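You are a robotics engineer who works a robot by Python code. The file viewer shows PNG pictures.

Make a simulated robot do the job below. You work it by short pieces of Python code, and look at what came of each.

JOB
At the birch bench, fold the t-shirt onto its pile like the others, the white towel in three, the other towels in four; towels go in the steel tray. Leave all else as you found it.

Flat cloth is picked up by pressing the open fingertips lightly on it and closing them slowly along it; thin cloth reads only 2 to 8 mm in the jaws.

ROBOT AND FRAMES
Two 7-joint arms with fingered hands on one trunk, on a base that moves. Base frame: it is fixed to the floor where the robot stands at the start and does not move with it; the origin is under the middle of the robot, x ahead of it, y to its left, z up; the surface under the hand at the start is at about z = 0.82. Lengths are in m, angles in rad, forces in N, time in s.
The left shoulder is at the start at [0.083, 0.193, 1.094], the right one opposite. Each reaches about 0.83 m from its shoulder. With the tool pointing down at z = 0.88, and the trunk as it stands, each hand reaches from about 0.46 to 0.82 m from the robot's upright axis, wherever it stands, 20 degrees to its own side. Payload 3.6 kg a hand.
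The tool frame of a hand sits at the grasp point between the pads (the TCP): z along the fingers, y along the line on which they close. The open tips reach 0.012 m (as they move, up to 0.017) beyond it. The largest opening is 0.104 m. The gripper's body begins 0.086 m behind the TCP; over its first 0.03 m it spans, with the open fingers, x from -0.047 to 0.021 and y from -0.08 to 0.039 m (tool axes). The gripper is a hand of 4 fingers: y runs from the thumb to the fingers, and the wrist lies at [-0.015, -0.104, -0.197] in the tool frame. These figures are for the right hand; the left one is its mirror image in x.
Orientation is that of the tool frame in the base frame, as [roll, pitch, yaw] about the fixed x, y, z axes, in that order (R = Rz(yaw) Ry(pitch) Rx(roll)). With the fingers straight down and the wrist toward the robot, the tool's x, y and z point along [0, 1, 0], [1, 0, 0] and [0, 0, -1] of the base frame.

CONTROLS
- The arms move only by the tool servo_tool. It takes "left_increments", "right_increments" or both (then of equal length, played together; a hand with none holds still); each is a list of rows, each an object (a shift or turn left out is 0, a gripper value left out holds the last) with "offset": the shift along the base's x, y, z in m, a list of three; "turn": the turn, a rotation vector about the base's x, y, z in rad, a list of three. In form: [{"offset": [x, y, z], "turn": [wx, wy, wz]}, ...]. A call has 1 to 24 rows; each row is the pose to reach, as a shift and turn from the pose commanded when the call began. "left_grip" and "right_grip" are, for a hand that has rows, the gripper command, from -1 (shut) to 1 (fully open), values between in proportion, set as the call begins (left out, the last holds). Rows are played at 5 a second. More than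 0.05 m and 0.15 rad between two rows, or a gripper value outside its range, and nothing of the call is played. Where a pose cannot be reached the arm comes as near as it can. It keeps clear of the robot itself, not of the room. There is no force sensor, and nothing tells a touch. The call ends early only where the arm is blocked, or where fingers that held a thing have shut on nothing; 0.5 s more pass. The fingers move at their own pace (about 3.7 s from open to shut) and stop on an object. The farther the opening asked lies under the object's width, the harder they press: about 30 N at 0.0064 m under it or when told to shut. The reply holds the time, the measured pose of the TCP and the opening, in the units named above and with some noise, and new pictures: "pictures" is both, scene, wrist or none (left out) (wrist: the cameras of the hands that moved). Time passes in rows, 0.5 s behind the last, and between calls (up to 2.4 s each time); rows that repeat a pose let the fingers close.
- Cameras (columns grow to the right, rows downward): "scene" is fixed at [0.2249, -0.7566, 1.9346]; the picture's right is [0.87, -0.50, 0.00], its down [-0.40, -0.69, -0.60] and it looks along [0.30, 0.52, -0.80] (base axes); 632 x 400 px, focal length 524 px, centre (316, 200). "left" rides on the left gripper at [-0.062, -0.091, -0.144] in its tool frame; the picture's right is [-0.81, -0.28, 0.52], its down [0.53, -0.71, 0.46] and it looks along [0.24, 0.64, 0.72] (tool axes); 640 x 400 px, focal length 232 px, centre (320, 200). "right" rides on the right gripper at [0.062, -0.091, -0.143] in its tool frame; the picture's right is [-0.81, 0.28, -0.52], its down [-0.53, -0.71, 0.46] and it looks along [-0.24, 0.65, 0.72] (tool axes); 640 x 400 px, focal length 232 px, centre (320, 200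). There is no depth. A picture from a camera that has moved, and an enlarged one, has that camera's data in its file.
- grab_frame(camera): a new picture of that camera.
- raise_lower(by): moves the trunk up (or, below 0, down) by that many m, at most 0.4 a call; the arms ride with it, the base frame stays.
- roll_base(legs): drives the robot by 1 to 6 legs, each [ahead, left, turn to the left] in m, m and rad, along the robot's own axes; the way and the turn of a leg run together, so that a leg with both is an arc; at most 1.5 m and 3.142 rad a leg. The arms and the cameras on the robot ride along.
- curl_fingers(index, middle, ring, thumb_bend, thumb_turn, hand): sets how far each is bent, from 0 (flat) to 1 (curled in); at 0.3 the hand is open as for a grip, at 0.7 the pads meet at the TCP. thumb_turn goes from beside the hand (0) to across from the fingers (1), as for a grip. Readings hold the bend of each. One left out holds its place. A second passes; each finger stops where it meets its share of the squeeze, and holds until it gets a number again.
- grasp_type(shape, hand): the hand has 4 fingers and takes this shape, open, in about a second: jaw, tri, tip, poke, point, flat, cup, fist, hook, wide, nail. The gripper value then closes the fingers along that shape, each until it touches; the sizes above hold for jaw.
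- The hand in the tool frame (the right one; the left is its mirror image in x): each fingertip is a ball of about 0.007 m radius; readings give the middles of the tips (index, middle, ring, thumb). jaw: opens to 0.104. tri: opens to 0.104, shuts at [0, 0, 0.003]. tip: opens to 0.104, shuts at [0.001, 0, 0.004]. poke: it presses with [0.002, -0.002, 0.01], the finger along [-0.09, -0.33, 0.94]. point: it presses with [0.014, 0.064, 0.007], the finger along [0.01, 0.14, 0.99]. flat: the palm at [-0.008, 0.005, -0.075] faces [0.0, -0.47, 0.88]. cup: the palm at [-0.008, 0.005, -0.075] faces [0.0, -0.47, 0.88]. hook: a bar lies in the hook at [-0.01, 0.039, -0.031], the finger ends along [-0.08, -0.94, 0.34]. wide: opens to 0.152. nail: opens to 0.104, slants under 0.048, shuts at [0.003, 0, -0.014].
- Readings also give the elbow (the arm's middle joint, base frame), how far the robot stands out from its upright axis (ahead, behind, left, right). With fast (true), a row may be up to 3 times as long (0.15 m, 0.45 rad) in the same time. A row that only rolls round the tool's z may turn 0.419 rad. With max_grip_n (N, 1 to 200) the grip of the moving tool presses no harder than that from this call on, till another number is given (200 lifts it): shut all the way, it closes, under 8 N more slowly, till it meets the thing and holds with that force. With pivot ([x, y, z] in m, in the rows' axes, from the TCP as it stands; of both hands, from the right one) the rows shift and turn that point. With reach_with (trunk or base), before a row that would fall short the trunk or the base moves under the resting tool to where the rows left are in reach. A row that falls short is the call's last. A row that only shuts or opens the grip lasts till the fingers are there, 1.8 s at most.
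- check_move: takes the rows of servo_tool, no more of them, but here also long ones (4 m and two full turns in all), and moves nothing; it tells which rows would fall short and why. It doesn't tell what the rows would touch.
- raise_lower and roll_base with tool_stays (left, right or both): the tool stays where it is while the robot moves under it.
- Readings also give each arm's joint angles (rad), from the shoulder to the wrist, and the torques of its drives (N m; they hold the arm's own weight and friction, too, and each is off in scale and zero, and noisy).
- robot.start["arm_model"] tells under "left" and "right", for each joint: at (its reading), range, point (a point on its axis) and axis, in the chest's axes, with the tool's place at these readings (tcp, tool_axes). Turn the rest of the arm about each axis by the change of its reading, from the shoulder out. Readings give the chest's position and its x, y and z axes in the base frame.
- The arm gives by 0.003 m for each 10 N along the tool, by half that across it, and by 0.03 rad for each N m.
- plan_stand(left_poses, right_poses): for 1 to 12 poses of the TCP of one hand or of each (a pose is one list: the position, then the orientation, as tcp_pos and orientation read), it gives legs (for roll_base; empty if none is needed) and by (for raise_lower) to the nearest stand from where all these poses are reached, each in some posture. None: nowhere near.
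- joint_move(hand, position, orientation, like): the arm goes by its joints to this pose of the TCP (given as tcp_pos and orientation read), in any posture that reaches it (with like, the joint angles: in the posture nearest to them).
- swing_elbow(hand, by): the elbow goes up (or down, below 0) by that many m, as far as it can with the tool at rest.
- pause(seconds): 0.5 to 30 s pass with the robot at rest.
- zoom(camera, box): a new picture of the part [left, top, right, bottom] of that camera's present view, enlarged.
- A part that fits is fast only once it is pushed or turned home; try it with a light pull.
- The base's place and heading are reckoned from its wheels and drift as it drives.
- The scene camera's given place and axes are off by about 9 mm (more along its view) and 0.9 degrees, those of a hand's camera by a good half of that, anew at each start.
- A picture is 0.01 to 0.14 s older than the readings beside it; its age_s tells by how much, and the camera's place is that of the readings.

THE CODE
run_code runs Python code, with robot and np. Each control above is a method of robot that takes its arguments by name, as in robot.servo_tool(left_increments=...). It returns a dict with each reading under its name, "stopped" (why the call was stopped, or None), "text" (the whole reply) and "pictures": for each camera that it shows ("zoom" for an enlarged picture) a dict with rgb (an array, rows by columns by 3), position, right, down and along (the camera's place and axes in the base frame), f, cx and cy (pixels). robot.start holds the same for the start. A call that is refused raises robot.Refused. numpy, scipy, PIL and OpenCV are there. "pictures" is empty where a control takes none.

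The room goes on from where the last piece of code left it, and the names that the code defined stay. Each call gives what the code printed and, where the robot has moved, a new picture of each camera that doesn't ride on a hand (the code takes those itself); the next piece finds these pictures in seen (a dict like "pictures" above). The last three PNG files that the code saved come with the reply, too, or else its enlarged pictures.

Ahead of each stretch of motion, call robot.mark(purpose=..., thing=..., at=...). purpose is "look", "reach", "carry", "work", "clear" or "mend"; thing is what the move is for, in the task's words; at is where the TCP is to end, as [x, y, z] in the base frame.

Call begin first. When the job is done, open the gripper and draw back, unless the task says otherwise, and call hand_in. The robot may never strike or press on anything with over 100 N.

Request:
begin()

```text
The code runs in /workdir/runs/start0.
time_s: 0.0
left_tcp_pos: [0.5418, 0.2111, 0.9938]
left_orientation: [3.142, 0.0, 1.571]
left_gripper_width: 0.1037
left_shape: jaw
left_bend: [0.3, 0.3, 0.3, 0.3, 0.97]
left_fingertips: [[-0.0058, 0.0581, 0.0026], [0.0113, 0.0592, 0.0035], [0.0288, 0.0605, 0.0002], [0.0006, -0.0591, 0.0022]]
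left_joint angles: [1.543, 0.611, -0.37, 2.019, 0.757, -2.011, 0.606]
left_joint torques: [11.25, 1.32, 6.0, 1.91, -0.37, 0.49, 0.04]
left_elbow: [0.313, 0.363, 0.968]
right_tcp_pos: [0.4904, -0.1873, 1.0304]
right_orientation: [-3.141, 0.0, 1.571]
right_gripper_width: 0.1037
right_shape: jaw
right_bend: [0.3, 0.3, 0.3, 0.3, 0.97]
right_fingertips: [[0.0056, 0.0583, 0.003], [-0.0111, 0.0589, 0.0032], [-0.027, 0.0592, -0.0002], [0.0001, -0.0595, 0.0021]]
right_joint angles: [2.122, 0.991, -1.052, 2.175, -1.895, 1.712, -2.075]
right_joint torques: [11.76, 0.19, 6.29, -0.74, -0.6, -0.41, 0.0]
right_elbow: [0.275, -0.44, 1.104]
trunk travel left (down, up): [-0.326, 0.211]
robot x, y, heading: [-0.0, -0.0007, -0.007]
stands out: [0.62, 0.28, 0.44, 0.51]
chest position: [0.0659, 0.0, 1.1054]
chest axes: [[0.8391, 0.0, -0.544], [0.0, 1.0, 0.0], [0.544, 0.0, 0.8391]]
at 0 s; pictures: scene
```

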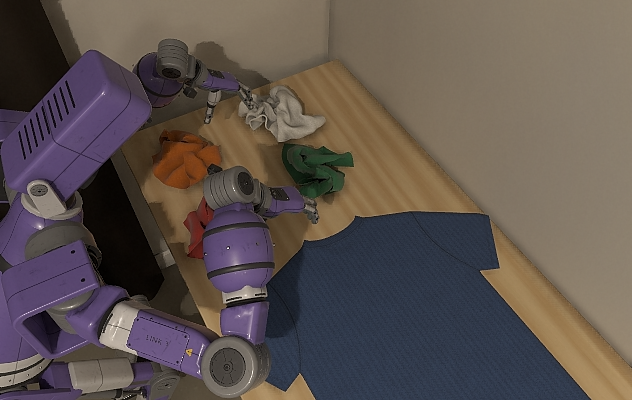

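```python
from PIL import Image
import json
print({k:(v if k not in('pictures','text','arm_model') else '...') for k,v in robot.start.items()})
print(robot.start['arm_model'])
def save(p,name,scale=1):
    im=Image.fromarray(np.asarray(p['rgb']).astype(np.uint8))
    if scale!=1: im=im.resize((int(im.width*scale),int(im.height*scale)),Image.LANCZOS)
    im.save(name)
P={}
for c in ['scene','left','right']:
    r=robot.grab_frame(camera=c)
    P[c]=r['pictures'][c]
    print(c,{k:v for k,v in P[c].items() if k!='rgb'})
    save(P[c],c+'.png',2)
```

```text
{'stopped': None, 'text': '...', 'time_s': 0.0, 'left_tcp_pos': [0.5418, 0.2111, 0.9938], 'left_orientation': [3.142, 0.0, 1.571], 'left_gripper_width': 0.1037, 'left_shape': 'jaw', 'left_bend': [0.3, 0.3, 0.3, 0.3, 0.97], 'left_fingertips': [[-0.0058, 0.0581, 0.0026], [0.0113, 0.0592, 0.0035], [0.0288, 0.0605, 0.0002], [0.0006, -0.0591, 0.0022]], 'left_joint angles': [1.543, 0.611, -0.37, 2.019, 0.757, -2.011, 0.606], 'left_joint torques': [11.25, 1.32, 6.0, 1.91, -0.37, 0.49, 0.04], 'left_elbow': [0.313, 0.363, 0.968], 'right_tcp_pos': [0.4904, -0.1873, 1.0304], 'right_orientation': [-3.141, 0.0, 1.571], 'right_gripper_width': 0.1037, 'right_shape': 'jaw', 'right_bend': [0.3, 0.3, 0.3, 0.3, 0.97], 'right_fingertips': [[0.0056, 0.0583, 0.003], [-0.0111, 0.0589, 0.0032], [-0.027, 0.0592, -0.0002], [0.0001, -0.0595, 0.0021]], 'right_joint angles': [2.122, 0.991, -1.052, 2.175, -1.895, 1.712, -2.075], 'right_joint torques': [11.76, 0.19, 6.29, -0.74, -0.6, -0.41, 0.0], 'right_elbow': [0.275, -0.44, 1.104], 'trunk travel left (down, up)': [-0.326, 0.211], 'robot x, y, heading': [-0.0, -0.0007, -0.007], 'stands out': [0.62, 0.28, 0.44, 0.51], 'chest position': [0.0659, 0.0, 1.1054], 'chest axes': [[0.8391, 0.0, -0.544], [0.0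, 1.0, 0.0], [0.544, 0.0, 0.8391]], 'pictures': '...', 'arm_model': '...'}
{'left': {'at': [1.542, 0.61156, -0.36949, 2.019, 0.75782, -2.00992, 0.60563], 'range': [[-1.15192, 2.96706], [-0.40143, 2.56563], [-2.56563, 2.56563], [0.03491, 2.51327], [-2.86234, 2.86234], [-2.00713, 2.00713], [-3.00197, 3.00197]], 'point': [[0.02, 0.1246, 0.0], [0.02, 0.1926, 0.0], [0.0966, 0.2464, -0.0022], [0.2822, 0.3631, 0.0197], [0.2934, 0.327, 0.1086], [0.2652, 0.2261, 0.2741], [0.3169, 0.2261, 0.2552]], 'axis': [[0.0, -1.0, 0.0], [0.0288, 0.0, 0.9996], [-0.8184, -0.5742, 0.0235], [0.5248, -0.7635, -0.3763], [0.1438, 0.5153, -0.8449], [-0.1954, -0.8222, -0.5347], [-0.9392, 0.0, 0.3433]], 'slides': [False, False, False, False, False, False, False], 'tcp': [0.4601, 0.2111, 0.1653], 'tool_axes': [[-0.0001, 1.0, -0.0001], [0.8394, 0.0001, 0.5435], [0.5435, 0.0, -0.8394]]}, 'right': {'at': [2.12267, 0.991, -1.05243, 2.17451, -1.8949, 1.71269, -2.0752], 'range': [[-1.15192, 2.96706], [-0.40143, 2.56563], [-2.56563, 2.56563], [0.03491, 2.51327], [-2.86234, 2.86234], [-2.00713, 2.00713], [-3.00197, 3.00197]], 'point': [[0.02, -0.1246, 0.0], [0.02, -0.1926, 0.0], [0.0637, -0.2709, 0.0269], [0.176, -0.4397, 0.113], [0.196, -0.3721, 0.1791], [0.202, -0.2024, 0.2766], [0.2537, -0.2023, 0.2578]], 'axis': [[0.0, -1.0, 0.0], [0.5244, 0.0, -0.8515], [0.4665, -0.8366, 0.2873], [-0.8084, -0.2715, 0.5223], [0.0307, 0.8666, 0.498], [-0.2998, 0.4833, -0.8225], [0.9396, 0.0003, -0.3423]], 'slides': [False, False, False, False, False, False, False], 'tcp': [0.397, -0.1873, 0.168], 'tool_axes': [[-0.0003, 1.0, 0.0001], [0.8388, 0.0002, 0.5444], [0.5444, 0.0002, -0.8388]]}}
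scene {'position': array([ 0.2249, -0.7566,  1.9346]), 'right': array([ 0.8655, -0.5009,  0.    ]), 'down': array([-0.3998, -0.6908, -0.6025]), 'along': array([ 0.3018,  0.5215, -0.7981]), 'f': 524.1, 'cx': 316.0, 'cy': 200.0, 'age_s': 0.014}
left {'position': array([0.4512, 0.1484, 1.1373]), 'right': array([-0.2748, -0.8103, -0.5175]), 'down': array([-0.7129,  0.5329, -0.4558]), 'along': array([ 0.6451,  0.2438, -0.7242]), 'f': 232.4, 'cx': 320.0, 'cy': 200.0, 'age_s': 0.049}
right {'position': array([ 0.3993, -0.1241,  1.1735]), 'right': array([ 0.2741, -0.8105,  0.5176]), 'down': array([-0.7126, -0.5326, -0.4566]), 'along': array([ 0.6458, -0.2437, -0.7236]), 'f': 232.4, 'cx': 320.0, 'cy': 200.0, 'age_s': 0.038}
at 0 s; pictures: scene.png, left.png, right.png
```

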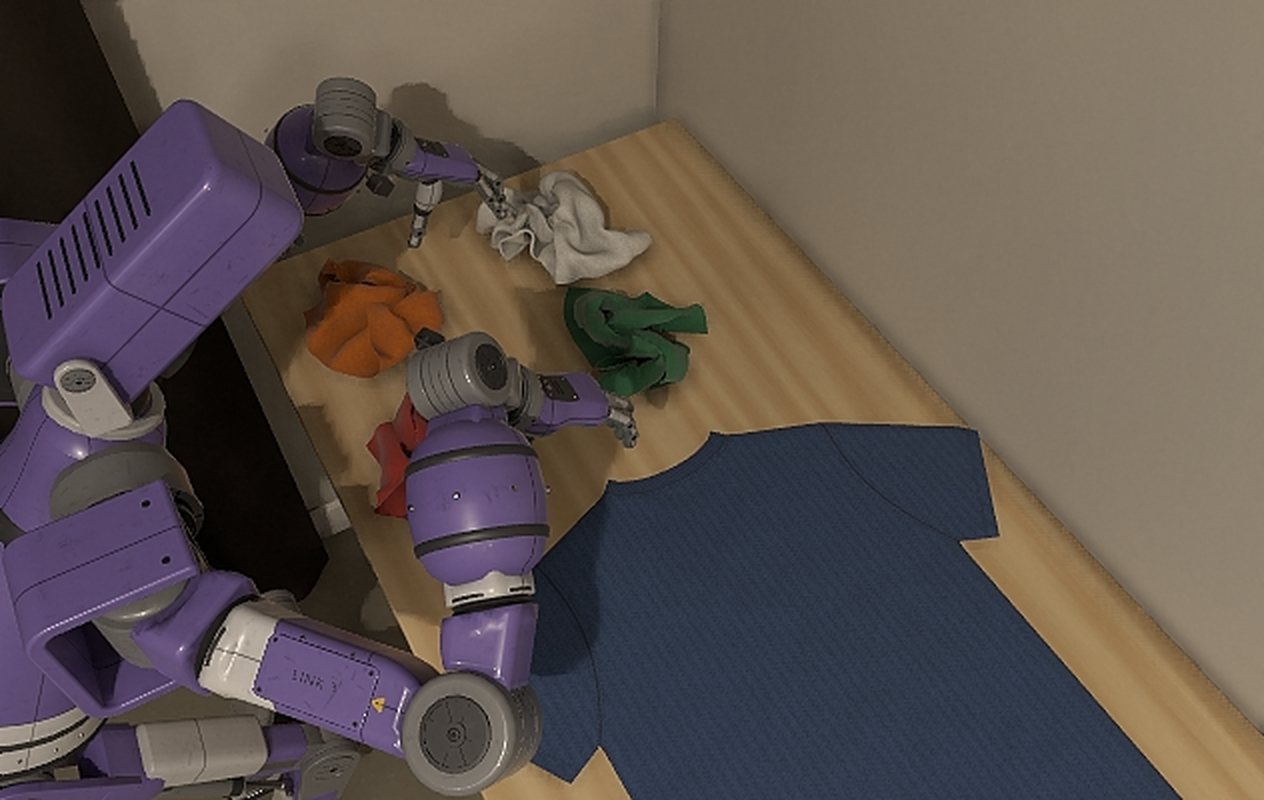

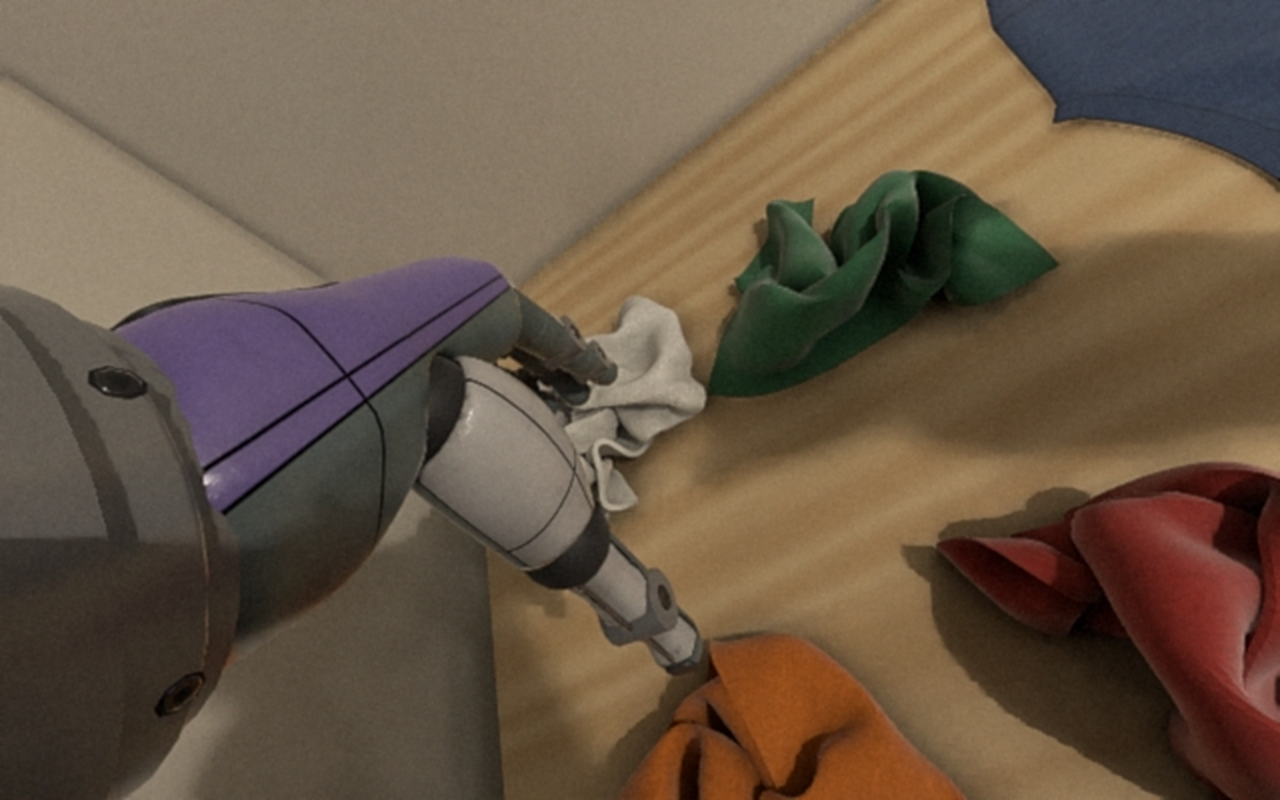

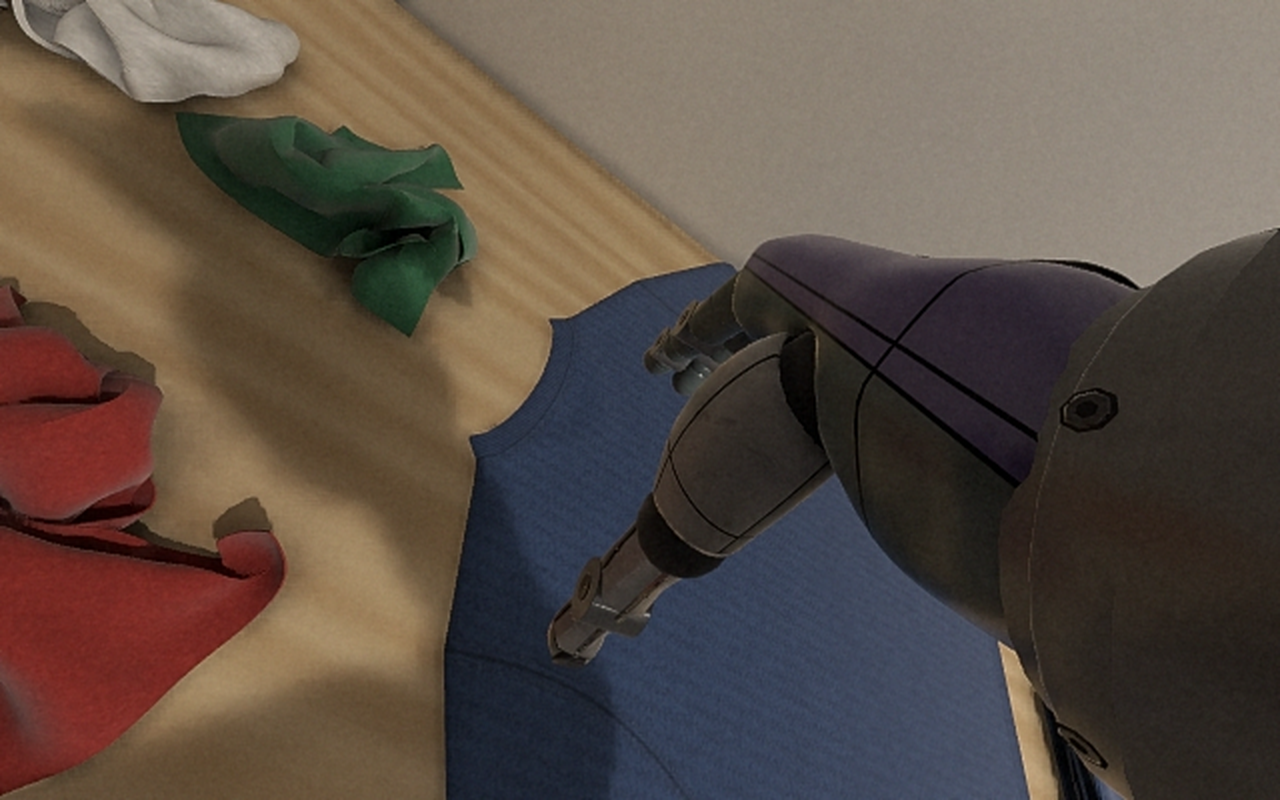

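```python
import cv2
from scipy.spatial.transform import Rotation as Rot
ZT=0.82
def ray(p,u,v):
    d=np.array(p['along'])+np.array(p['right'])*(u-p['cx'])/p['f']+np.array(p['down'])*(v-p['cy'])/p['f']
    return np.array(p['position']),d/np.linalg.norm(d)
def hit(p,u,v,z=None):
    z=ZT if z is None else z
    o,d=ray(p,u,v); return o+d*(z-o[2])/d[2]
def proj(p,X):
    X=np.asarray(X,float)-np.array(p['position'])
    a=X@np.array(p['along'])
    return np.stack([p['cx']+p['f']*(X@np.array(p['right']))/a,p['cy']+p['f']*(X@np.array(p['down']))/a],-1),a
def ortho(p,x0,x1,y0,y1,res=0.002,z=None,grid=0.1,name=None):
    z=ZT if z is None else z
    xs=np.arange(x1,x0,-res); ys=np.arange(y1,y0,-res)
    X,Y=np.meshgrid(xs,ys,indexing='ij')
    uv,a=proj(p,np.stack([X,Y,np.full_like(X,z)],-1))
    uv[a<0.01]=-100
    im=cv2.remap(np.ascontiguousarray(p['rgb']).astype(np.uint8),(uv[...,0]-0.5).astype(np.float32),(uv[...,1]-0.5).astype(np.float32),cv2.INTER_CUBIC)
    if grid:
        ov=im.copy()
        for gx in np.arange(np.ceil(x0/grid)*grid,x1,grid):
            r=int(round((x1-gx)/res)); cv2.line(ov,(0,r),(im.shape[1],r),(255,255,255),1)
        for gy in np.arange(np.ceil(y0/grid)*grid,y1,grid):
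            c=int(round((y1-gy)/res)); cv2.line(ov,(c,0),(c,im.shape[0]),(255,255,255),1)
        im=cv2.addWeighted(ov,0.25,im,0.75,0)
        for gx in np.arange(np.ceil(x0/grid)*grid,x1,grid):
            r=int(round((x1-gx)/res)); cv2.putText(im,'%.2f'%gx,(2,r-2),0,0.4,(255,255,0),1)
        for gy in np.arange(np.ceil(y0/grid)*grid,y1,grid):
            c=int(round((y1-gy)/res)); cv2.putText(im,'%.2f'%gy,(c+2,12),0,0.4,(255,255,0),1)
    if name: Image.fromarray(im).save(name)
    return im
ortho(P['scene'],0.1,1.3,-1.3,0.7,0.0016,name='o1.png')
ortho(P['right'],0.1,1.3,-1.8,0.7,0.002,name='o2.png')
ortho(P['left'],0.1,1.3,-1.3,0.7,0.0016,name='o3.png')
```

```text
at 0 s; pictures: o1.png, o2.png, o3.png
```

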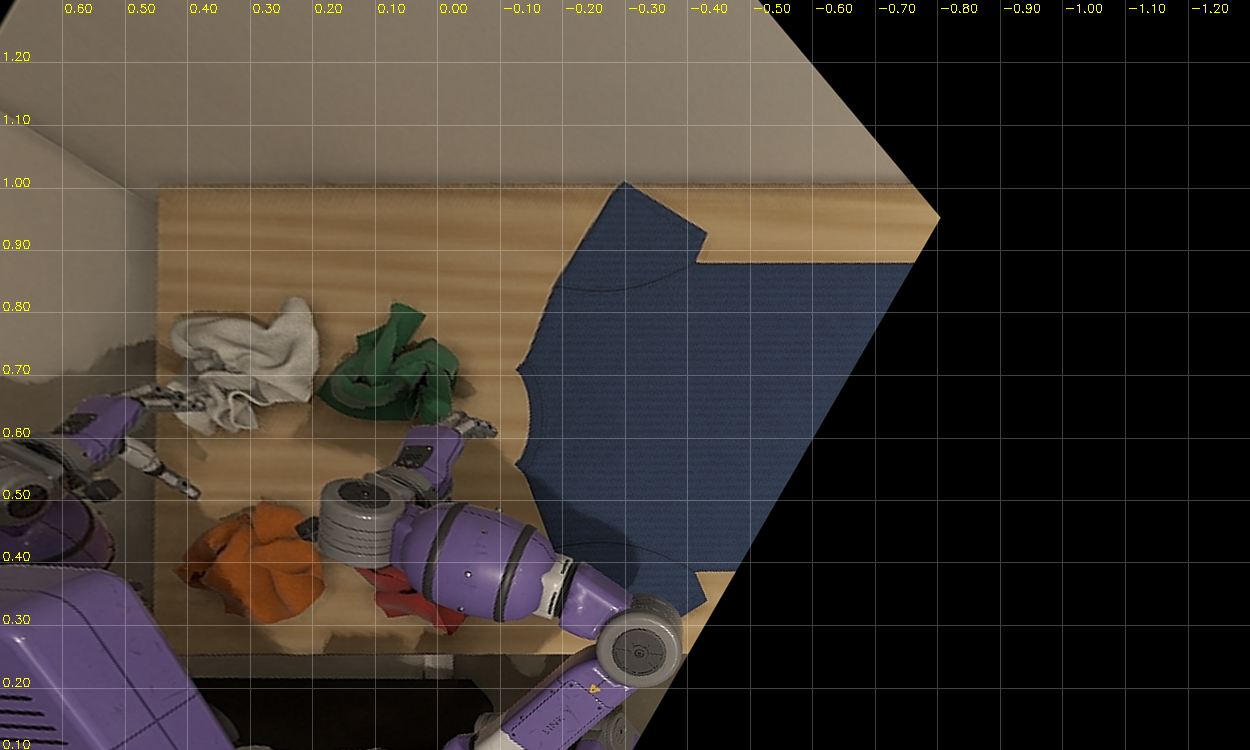

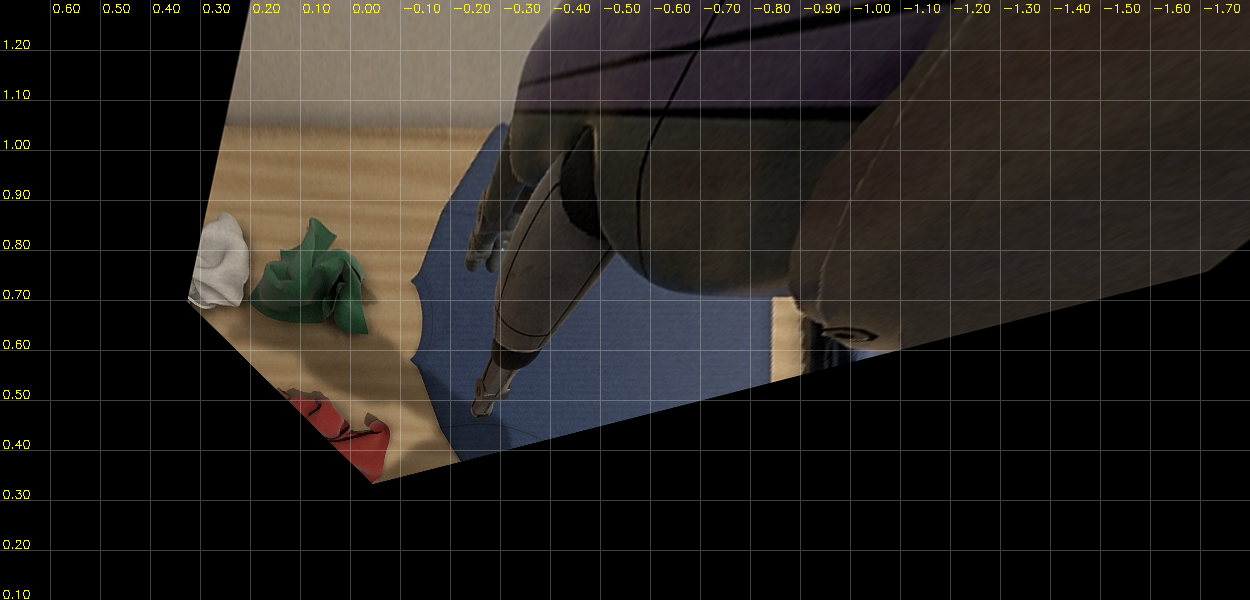

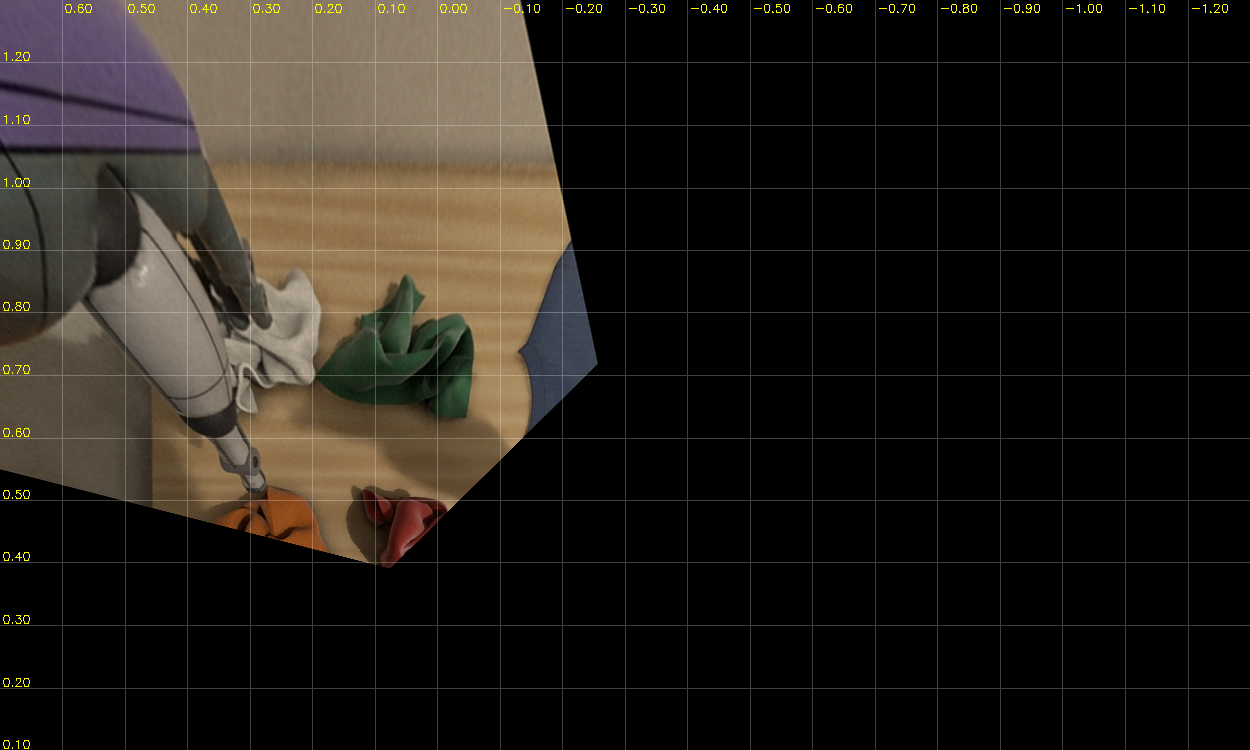

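```python
import time
r=robot.zoom(camera='right',box=[470,300,570,400]); save(r['pictures']['zoom'],'z1.png')
print({k:v for k,v in r['pictures']['zoom'].items() if k!='rgb'}, r['pictures']['zoom']['rgb'].shape)
r=robot.zoom(camera='scene',box=[130,60,380,270]); save(r['pictures']['zoom'],'z2.png')
r=robot.zoom(camera='scene',box=[0,0,250,400]); save(r['pictures']['zoom'],'z3.png')
```

```text
{'position': array([ 0.3993, -0.1241,  1.1735]), 'right': array([ 0.2741, -0.8105,  0.5176]), 'down': array([-0.7126, -0.5326, -0.4566]), 'along': array([ 0.6458, -0.2437, -0.7236]), 'f': 929.5, 'cx': -480.0, 'cy': -400.0, 'age_s': 0.038} (400, 640, 3)
at 0 s; pictures: z1.png, z2.png, z3.png
```

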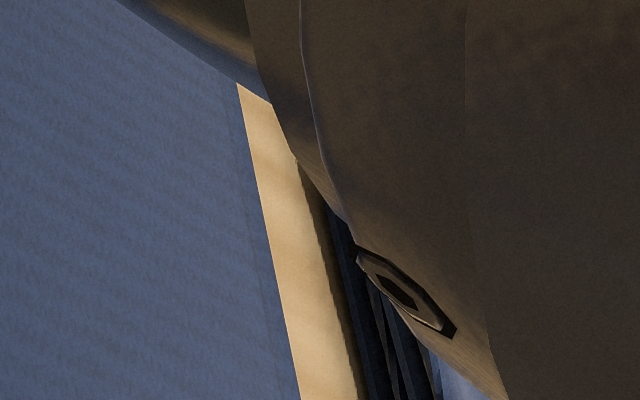

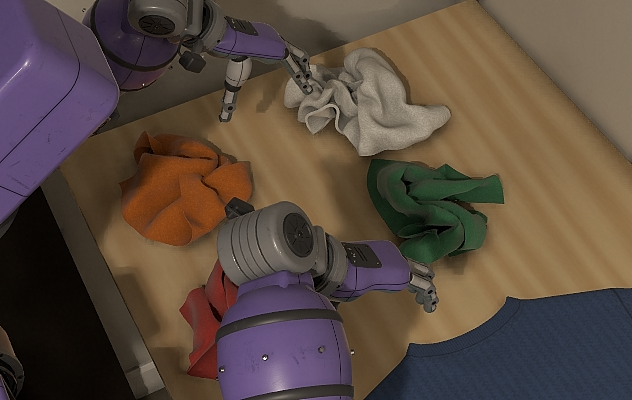

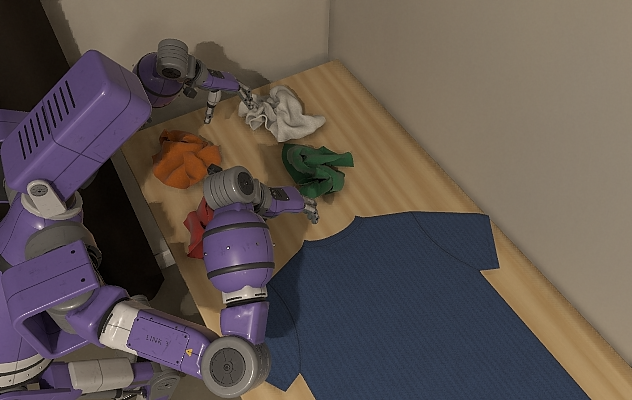

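```python
def show(r,keys=None):
    for k,v in r.items():
        if k in('pictures','text'): continue
        if keys and not any(s in k for s in keys): continue
        print(k,v)
robot.mark(purpose='reach',thing='t-shirt',at=[0.49,-0.67,1.03])
r=robot.roll_base(legs=[[0.0,-0.48,0.007]])
show(r)
S=r
for c in ['scene','left','right']:
    P[c]=robot.grab_frame(camera=c)['pictures'][c]
    print(c,{k:v for k,v in P[c].items() if k!='rgb'})
    save(P[c],c+'.png',2)
```

```text
stopped None
time_s 4.7
left_tcp_pos [0.5439, -0.2693, 0.9939]
left_orientation [3.142, 0.0, 1.569]
left_gripper_width 0.1037
left_shape jaw
left_bend [0.3, 0.3, 0.3, 0.3, 0.97]
left_fingertips [[-0.0058, 0.0581, 0.0026], [0.0113, 0.0592, 0.0035], [0.0288, 0.0605, 0.0002], [0.0006, -0.0591, 0.0022]]
left_joint angles [1.543, 0.611, -0.37, 2.019, 0.757, -2.011, 0.606]
left_joint torques [11.23, 1.31, 5.69, 2.09, -0.45, 0.5, 0.03]
left_elbow [0.316, -0.116, 0.968]
right_tcp_pos [0.4914, -0.6676, 1.0304]
right_orientation [-3.141, 0.0, 1.569]
right_gripper_width 0.1037
right_shape jaw
right_bend [0.3, 0.3, 0.3, 0.3, 0.97]
right_fingertips [[0.0056, 0.0583, 0.003], [-0.0111, 0.0589, 0.0032], [-0.027, 0.0592, -0.0002], [0.0001, -0.0595, 0.0021]]
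right_joint angles [2.122, 0.991, -1.052, 2.175, -1.895, 1.712, -2.075]
right_joint torques [12.05, -0.06, 6.28, -0.86, -0.61, -0.39, -0.01]
right_elbow [0.275, -0.919, 1.104]
trunk travel left (down, up) [-0.326, 0.211]
robot x, y, heading [0.0035, -0.4834, -0.005]
stands out [0.62, 0.28, 0.44, 0.51]
chest position [0.0674, -0.4792, 1.1054]
chest axes [[0.8391, -0.002, -0.544], [0.0026, 1.0, 0.0003], [0.544, -0.0016, 0.8391]]
scene {'position': array([ 0.2249, -0.7566,  1.9346]), 'right': array([ 0.8655, -0.5009,  0.    ]), 'down': array([-0.3998, -0.6908, -0.6025]), 'along': array([ 0.3018,  0.5215, -0.7981]), 'f': 524.1, 'cx': 316.0, 'cy': 200.0, 'age_s': 0.03}
left {'position': array([ 0.4531, -0.3318,  1.1374]), 'right': array([-0.2769, -0.8094, -0.5178]), 'down': array([-0.7115,  0.5349, -0.4556]), 'along': array([ 0.6457,  0.2423, -0.7241]), 'f': 232.4, 'cx': 320.0, 'cy': 200.0, 'age_s': 0.031}
right {'position': array([ 0.4006, -0.6041,  1.1735]), 'right': array([ 0.2721, -0.8115,  0.5172]), 'down': array([-0.7141, -0.5305, -0.4568]), 'along': array([ 0.645 , -0.2451, -0.7239]), 'f': 232.4, 'cx': 320.0, 'cy': 200.0, 'age_s': 0.02}
at 5 s; pictures: scene, scene.png, left.png, right.png
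```

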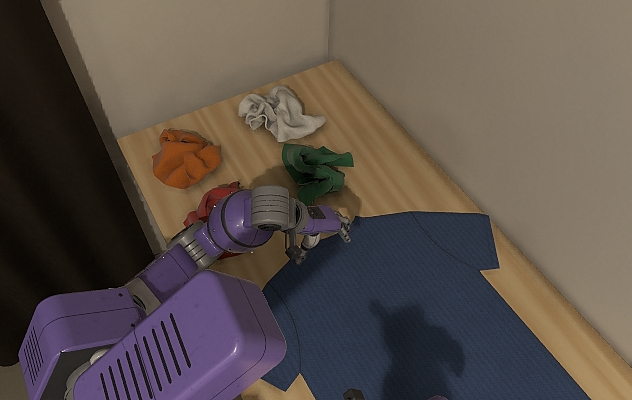

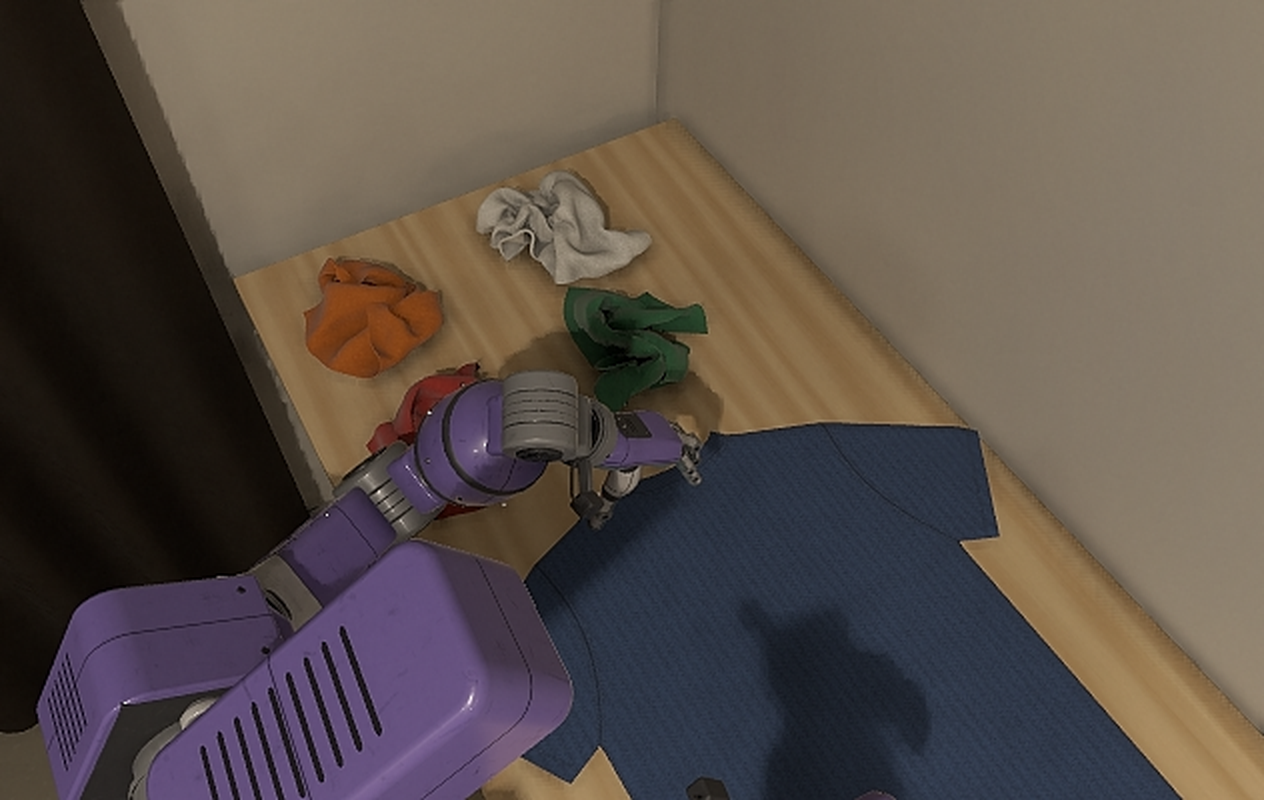

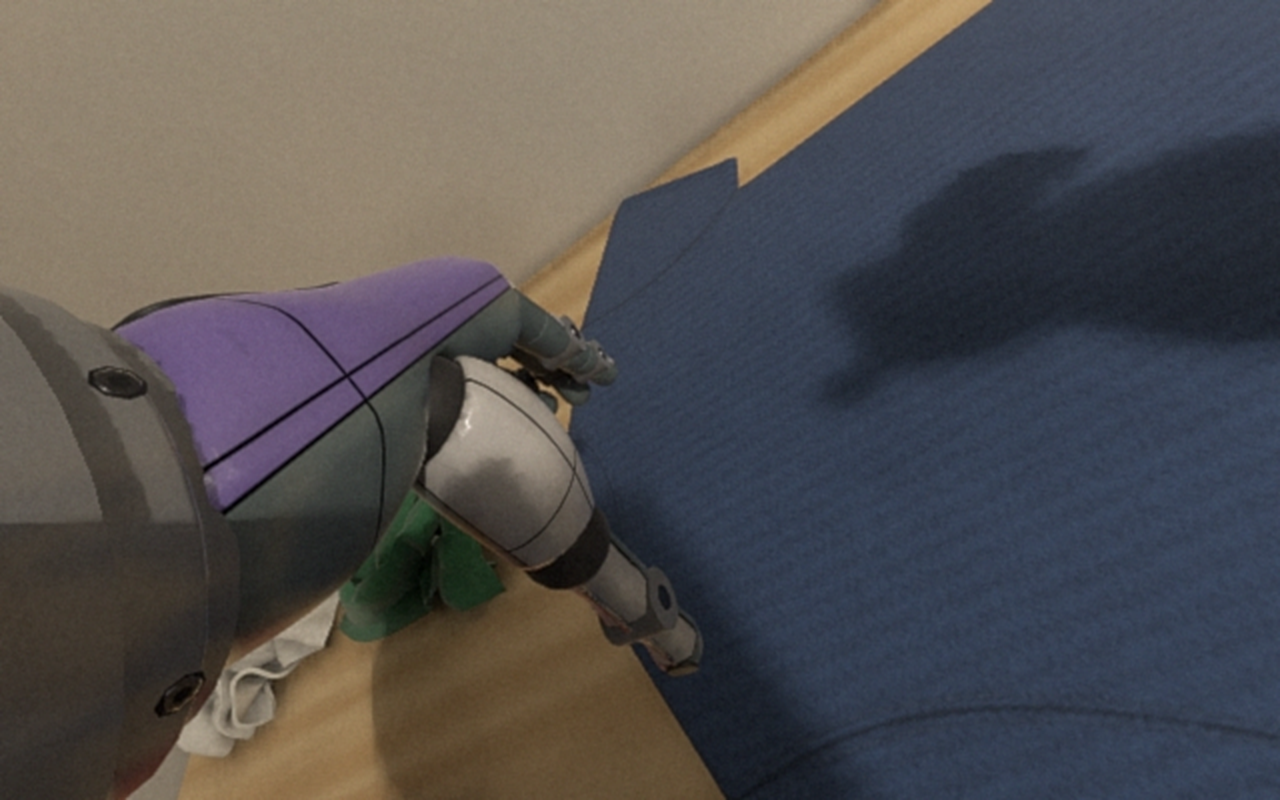

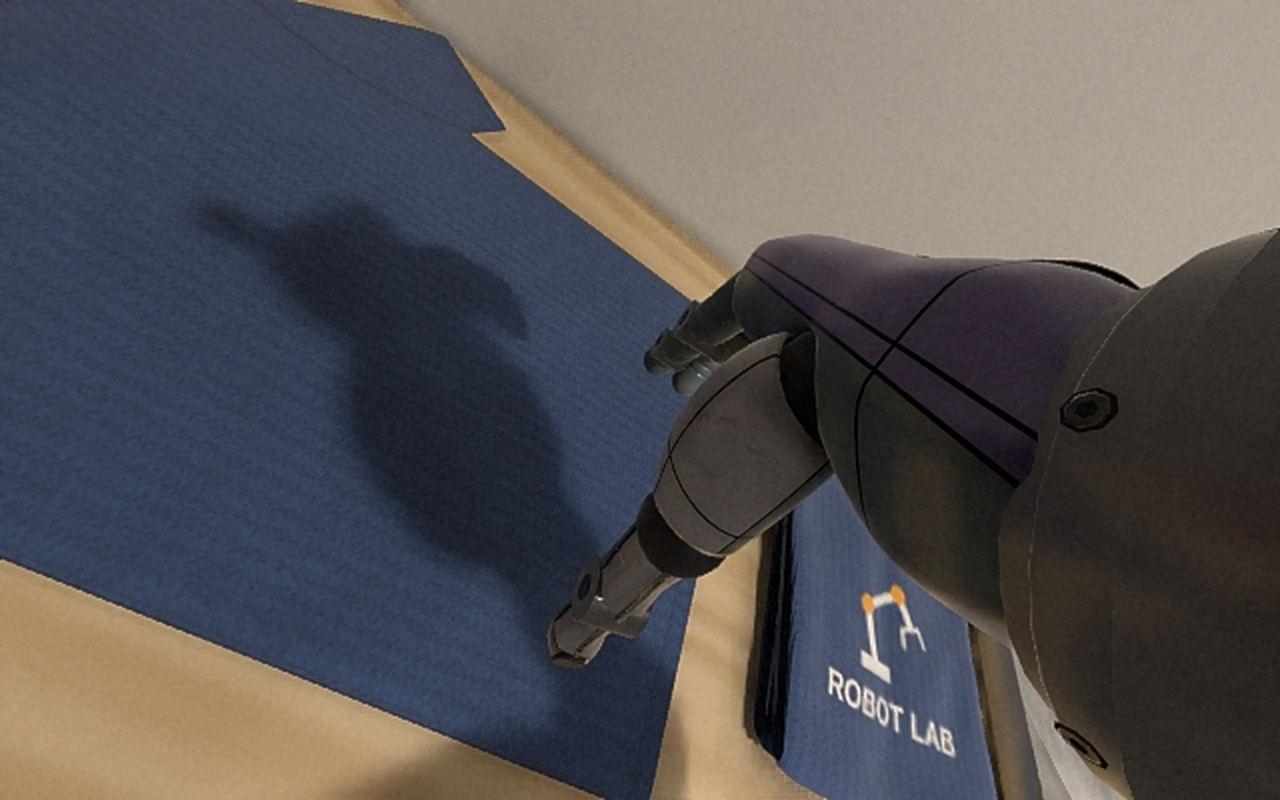

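```python
from scipy.spatial.transform import Slerp
R0=Rot.from_matrix(np.array([[0,1,0],[1,0,0],[0,0,-1.]]).T)
def RR(yaw=0,pitch=0,roll=0):
    # degrees. yaw about base z; pitch>0: fingers point forward (along tool y); roll>0: fingers point to the left (of the tool's forward)
    return Rot.from_euler('z',yaw,degrees=True)*Rot.from_euler('y',-pitch,degrees=True)*Rot.from_euler('x',roll,degrees=True)*R0
CMD={}
def sync(r,hands=('left','right')):
    global S
    S=r
    for h in hands:
        CMD[h]=(np.array(r[h+'_tcp_pos'],float),Rot.from_euler('xyz',r[h+'_orientation']))
sync(S)
def rows_of(h,poses):
    p0,q0=CMD[h]
    return [{'offset':[float(x) for x in (np.array(p)-p0)],'turn':[float(x) for x in (q*q0.inv()).as_rotvec()]} for p,q in poses]
def chk(**kw):
    a={h+'_increments':rows_of(h,v) for h,v in kw.items()}
    r=robot.check_move(**a)
    print(r['text'])
    return r
r=chk(right=[([0.55,-0.85,1.15],RR(-65))])
print(r.keys())
```

```text
every row is in reach
right fingertips at the last pose, as now bent (base frame): [[0.58, -0.9, 1.147], [0.565, -0.908, 1.146], [0.55, -0.915, 1.15], [0.525, -0.796, 1.148]]
dict_keys(['stopped', 'text', 'every row is in reach', 'right fingertips at the last pose, as now bent (base frame)', 'pictures'])
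at 5 s; pictures: scene
```

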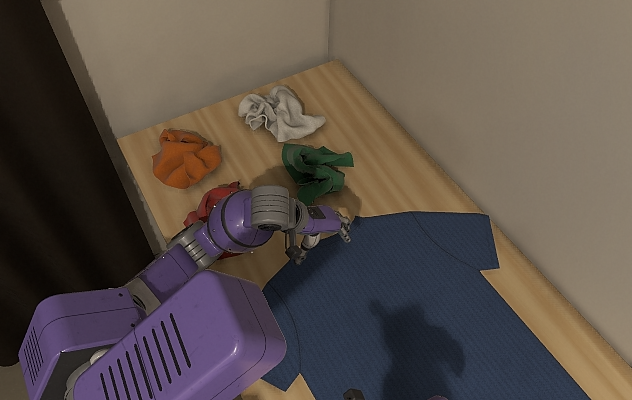

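```python
def smooth(t): return t*t*(3-2*t)
def path(h,wps,n=None,step=0.04,astep=0.12,ease=True):
    # piecewise linear path through waypoints, resampled to n rows
    pts=[CMD[h]]+[(np.array(p,float),q if q is not None else None) for p,q in wps]
    for i in range(1,len(pts)):
        if pts[i][1] is None: pts[i]=(pts[i][0],pts[i-1][1])
    L=[max(np.linalg.norm(pts[i+1][0]-pts[i][0])/step,(pts[i+1][1]*pts[i][1].inv()).magnitude()/astep,1e-6) for i in range(len(pts)-1)]
    cum=np.concatenate([[0],np.cumsum(L)])
    if n is None: n=max(1,int(np.ceil(cum[-1])))
    out=[]
    for k in range(1,n+1):
        s=cum[-1]*k/n
        i=min(np.searchsorted(cum,s,side='left')-1,len(L)-1); i=max(i,0)
        t=np.clip((s-cum[i])/L[i],0,1)
        p=pts[i][0]*(1-t)+pts[i+1][0]*t
        q=Rot.from_rotvec((pts[i+1][1]*pts[i][1].inv()).as_rotvec()*t)*pts[i][1]
        out.append((p,q))
    return out
def play(left=None,right=None,lg=None,rg=None,pictures=None,quiet=False,**kw):
    global S
    seqs={h:s for h,s in(('left',left),('right',right)) if s is not None}
    n=max(len(s) for s in seqs.values())
    for h in seqs: seqs[h]=list(seqs[h])+[seqs[h][-1]]*(n-len(seqs[h]))
    i=0
    while i<n:
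        m=min(24,n-i)
        a={h+'_increments':rows_of(h,s[i:i+m]) for h,s in seqs.items()}
        if i==0:
            if lg is not None: a['left_grip']=lg
            if rg is not None: a['right_grip']=rg
        if pictures and i+m>=n: a['pictures']=pictures
        r=robot.servo_tool(**a,**kw)
        S=r
        for h,s in seqs.items(): CMD[h]=(np.array(s[i+m-1][0],float),s[i+m-1][1])
        if r['stopped']:
            print('STOPPED',r['stopped']); print(r['text'][:600]); sync(r,tuple(seqs)); break
        i+=m
    if not quiet: st(r)
    return r
def st(r=None):
    r=r or S
    for h in('left','right'):
        if h+'_tcp_pos' in r:
            e=(np.array(r[h+'_tcp_pos'])-CMD[h][0])*1000
            ea=(Rot.from_euler('xyz',r[h+'_orientation'])*CMD[h][1].inv()).magnitude()
            print(h,r[h+'_tcp_pos'],'err mm',np.round(e,1),'ang %.3f'%ea,'w',r[h+'_gripper_width'],'elbow',r.get(h+'_elbow'))
    print('t',r['time_s'],'base',r.get('robot x, y, heading'),'chest',r.get('chest position'))
def go(left=None,right=None,n=None,step=0.04,astep=0.12,**kw):
    W={h:w for h,w in(('left',left),('right',right)) if w is not None}
    if n is None: n=max(len(path(h,w,step=step,astep=astep)) for h,w in W.items())
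    return play(**{h:path(h,w,n,step,astep) for h,w in W.items()},**kw)
HIST=[]
def cam(c,scale=2,name=None):
    p=robot.grab_frame(camera=c)['pictures'][c]; P[c]=p; HIST.append((c,S['time_s'],p))
    if scale: save(p,name or c+'.png',scale)
    return p
P1=dict(P)
r=chk(right=[([0.47,-0.97,1.18],RR(-80))])
if r.get('every row is in reach') is not None:
    robot.mark(purpose='look',thing='t-shirt pile and steel tray',at=[0.47,-0.97,1.18])
    go(right=[([0.47,-0.97,1.18],RR(-80))])
    p=cam('right')
    ortho(p,0.1,1.3,-2.2,-0.4,0.0015,name='o1.png')
```

```text
right hand would fall short: row 1 (row 1: joint 1, 6 at its end (1 is at the shoulder); short by 0.079 m and 0.332 rad; another posture of the arm reaches the last pose; with reach_with the robot looks for a place from which the rows are in reach)
right fingertips at the last pose, as now bent (base frame): [[0.486, -1.026, 1.177], [0.469, -1.03, 1.176], [0.453, -1.033, 1.18], [0.46, -0.912, 1.178]]
at 5 s; pictures: scene
```

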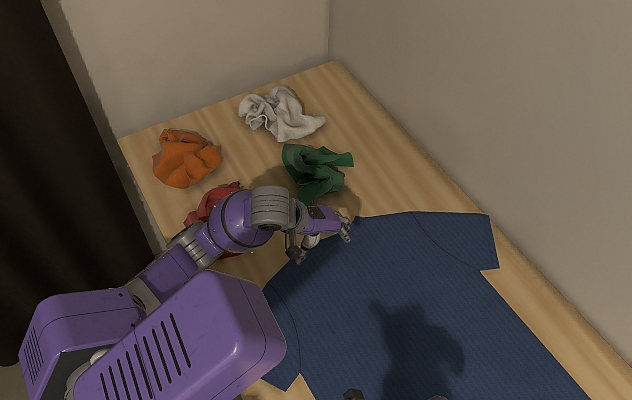

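```python
def ok(verbose=False,**kw):
    a={h+'_increments':rows_of(h,v) for h,v in kw.items()}
    r=robot.check_move(**a)
    good='every row is in reach' in r['text']
    if verbose and not good: print(r['text'].split('\n')[0][:400])
    return good
for pos,q in [([0.47,-0.97,1.15],RR(-70,15)),([0.47,-0.97,1.15],RR(-80,20)),([0.5,-0.97,1.15],RR(-70,0)),([0.5,-0.97,1.18],RR(-70,15)),([0.5,-0.97,1.12],RR(-75,5))]:
    print(pos,ok(True,right=[(pos,q)]))
```

```text
right hand would fall short: row 1 (row 1: joint 1, 6 at its end (1 is at the shoulder); short by 0.012 m and 0.052 rad; another posture of the arm reaches the last pose; with reach_with the robot looks for a place from which the rows are in reach)
[0.47, -0.97, 1.15] False
right hand would fall short: row 1 (row 1: joint 1, 6 at its end (1 is at the shoulder); short by 0.076 m and 0.332 rad; another posture of the arm reaches the last pose; with reach_with the robot looks for a place from which the rows are in reach)
[0.47, -0.97, 1.15] False
[0.5, -0.97, 1.15] True
[0.5, -0.97, 1.18] True
[0.5, -0.97, 1.12] True
at 5 s; pictures: scene
```

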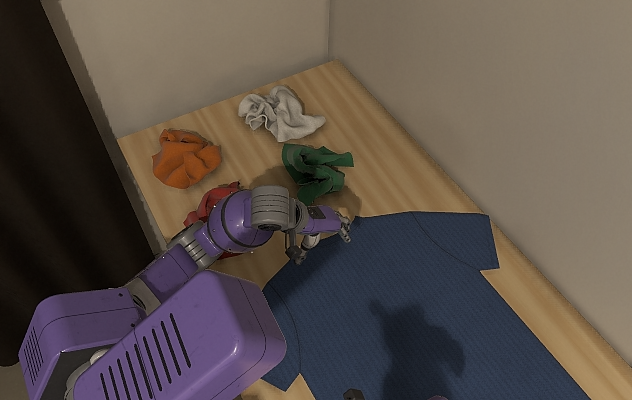

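```python
robot.mark(purpose='look',thing='t-shirt pile and steel tray',at=[0.5,-0.97,1.17])
go(right=[([0.5,-0.97,1.17],RR(-68,8))])
p=cam('right')
ortho(p,0.1,1.3,-2.2,-0.4,0.0015,name='o1.png')
```

```text
left [0.544, -0.269, 0.9938] err mm [ 0.1  0.3 -0.1] ang 0.000 w 0.1037 elbow [0.316, -0.117, 0.968]
right [0.5001, -0.9695, 1.1701] err mm [0.1 0.5 0.1] ang 0.002 w 0.1037 elbow [0.21, -0.94, 1.194]
t 7.2 base [0.0035, -0.4835, -0.005] chest [0.0675, -0.4789, 1.105]
at 7 s; pictures: scene, right.png, o1.png
```

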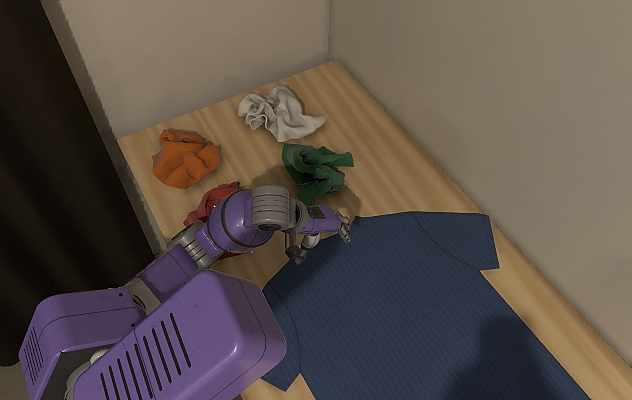

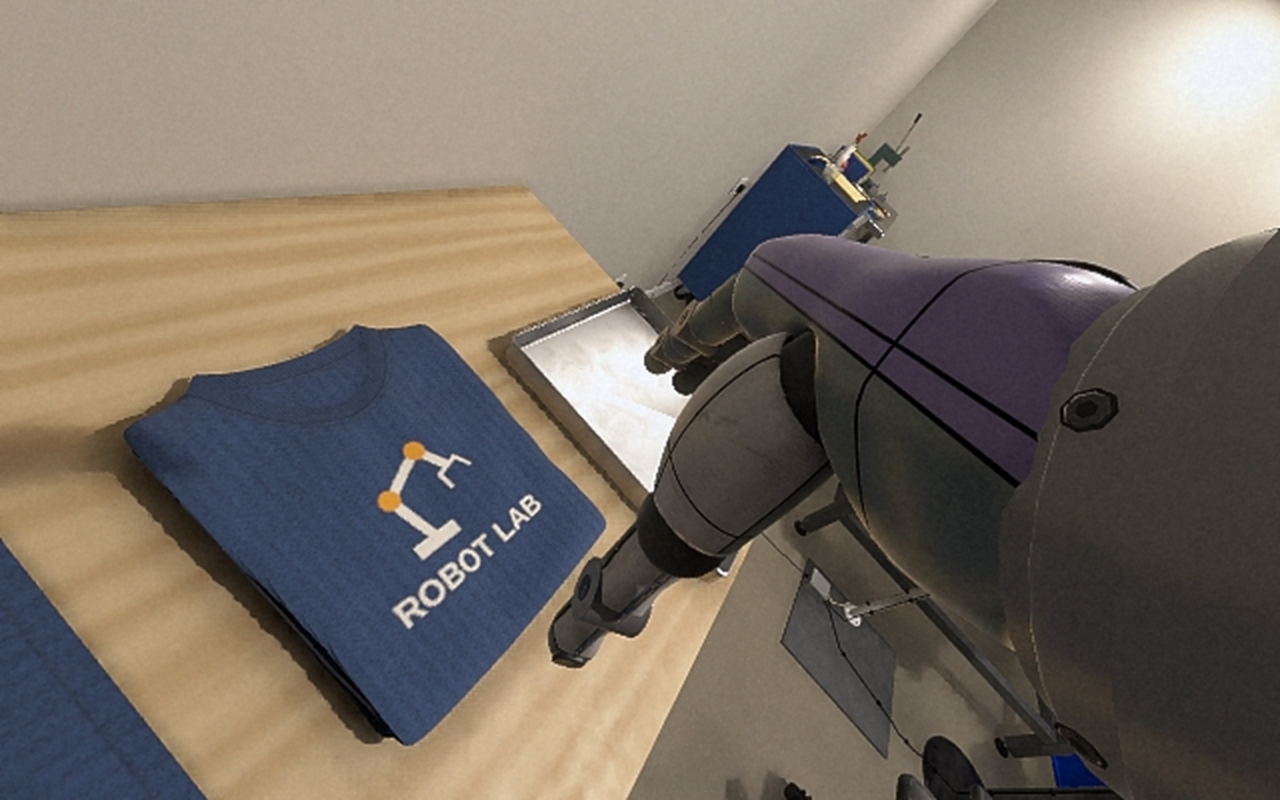

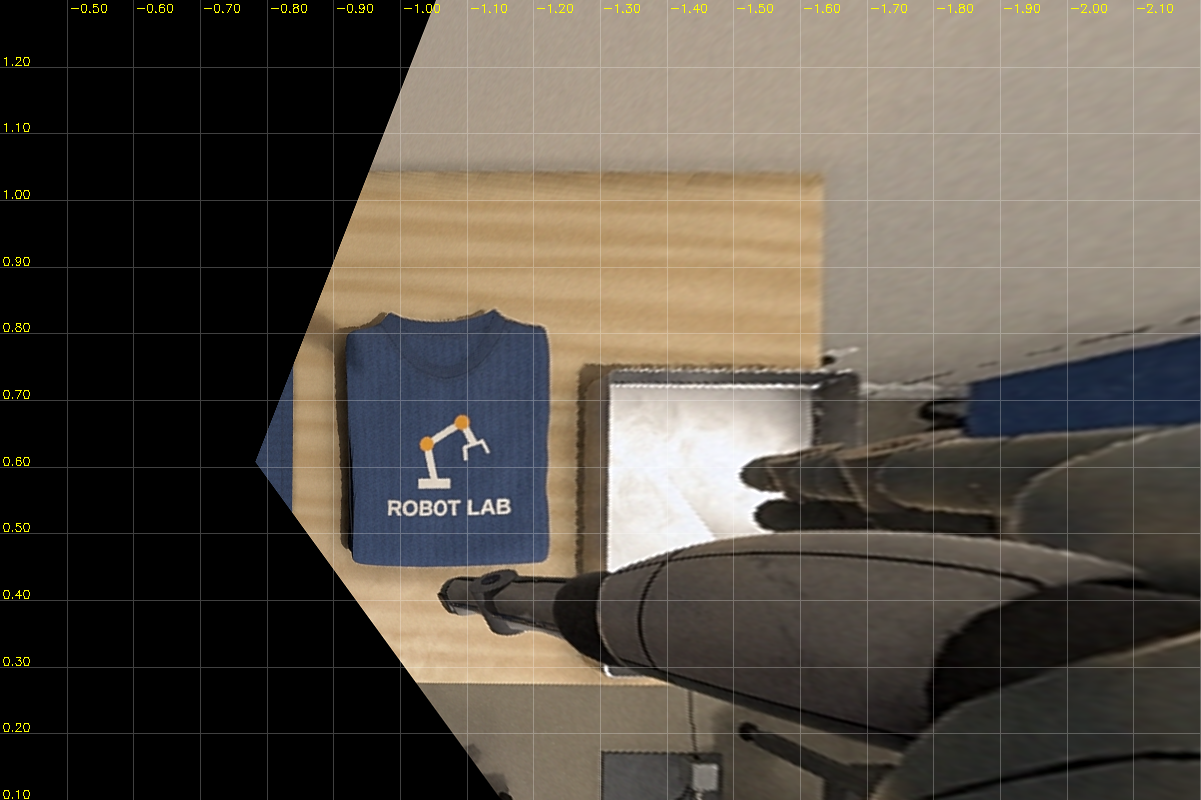

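```python
def zoom(c,box,name):
    p=robot.zoom(camera=c,box=box)['pictures']['zoom']; save(p,name,2); return p
P2=dict(P)
zp=zoom('right',[40,150,400,375],'z1.png')
zp2=zoom('right',[80,250,280,375],'z2.png')
zp3=zoom('right',[220,120,440,300],'z3.png')
```

```text
at 7 s; pictures: z1.png, z2.png, z3.png
```

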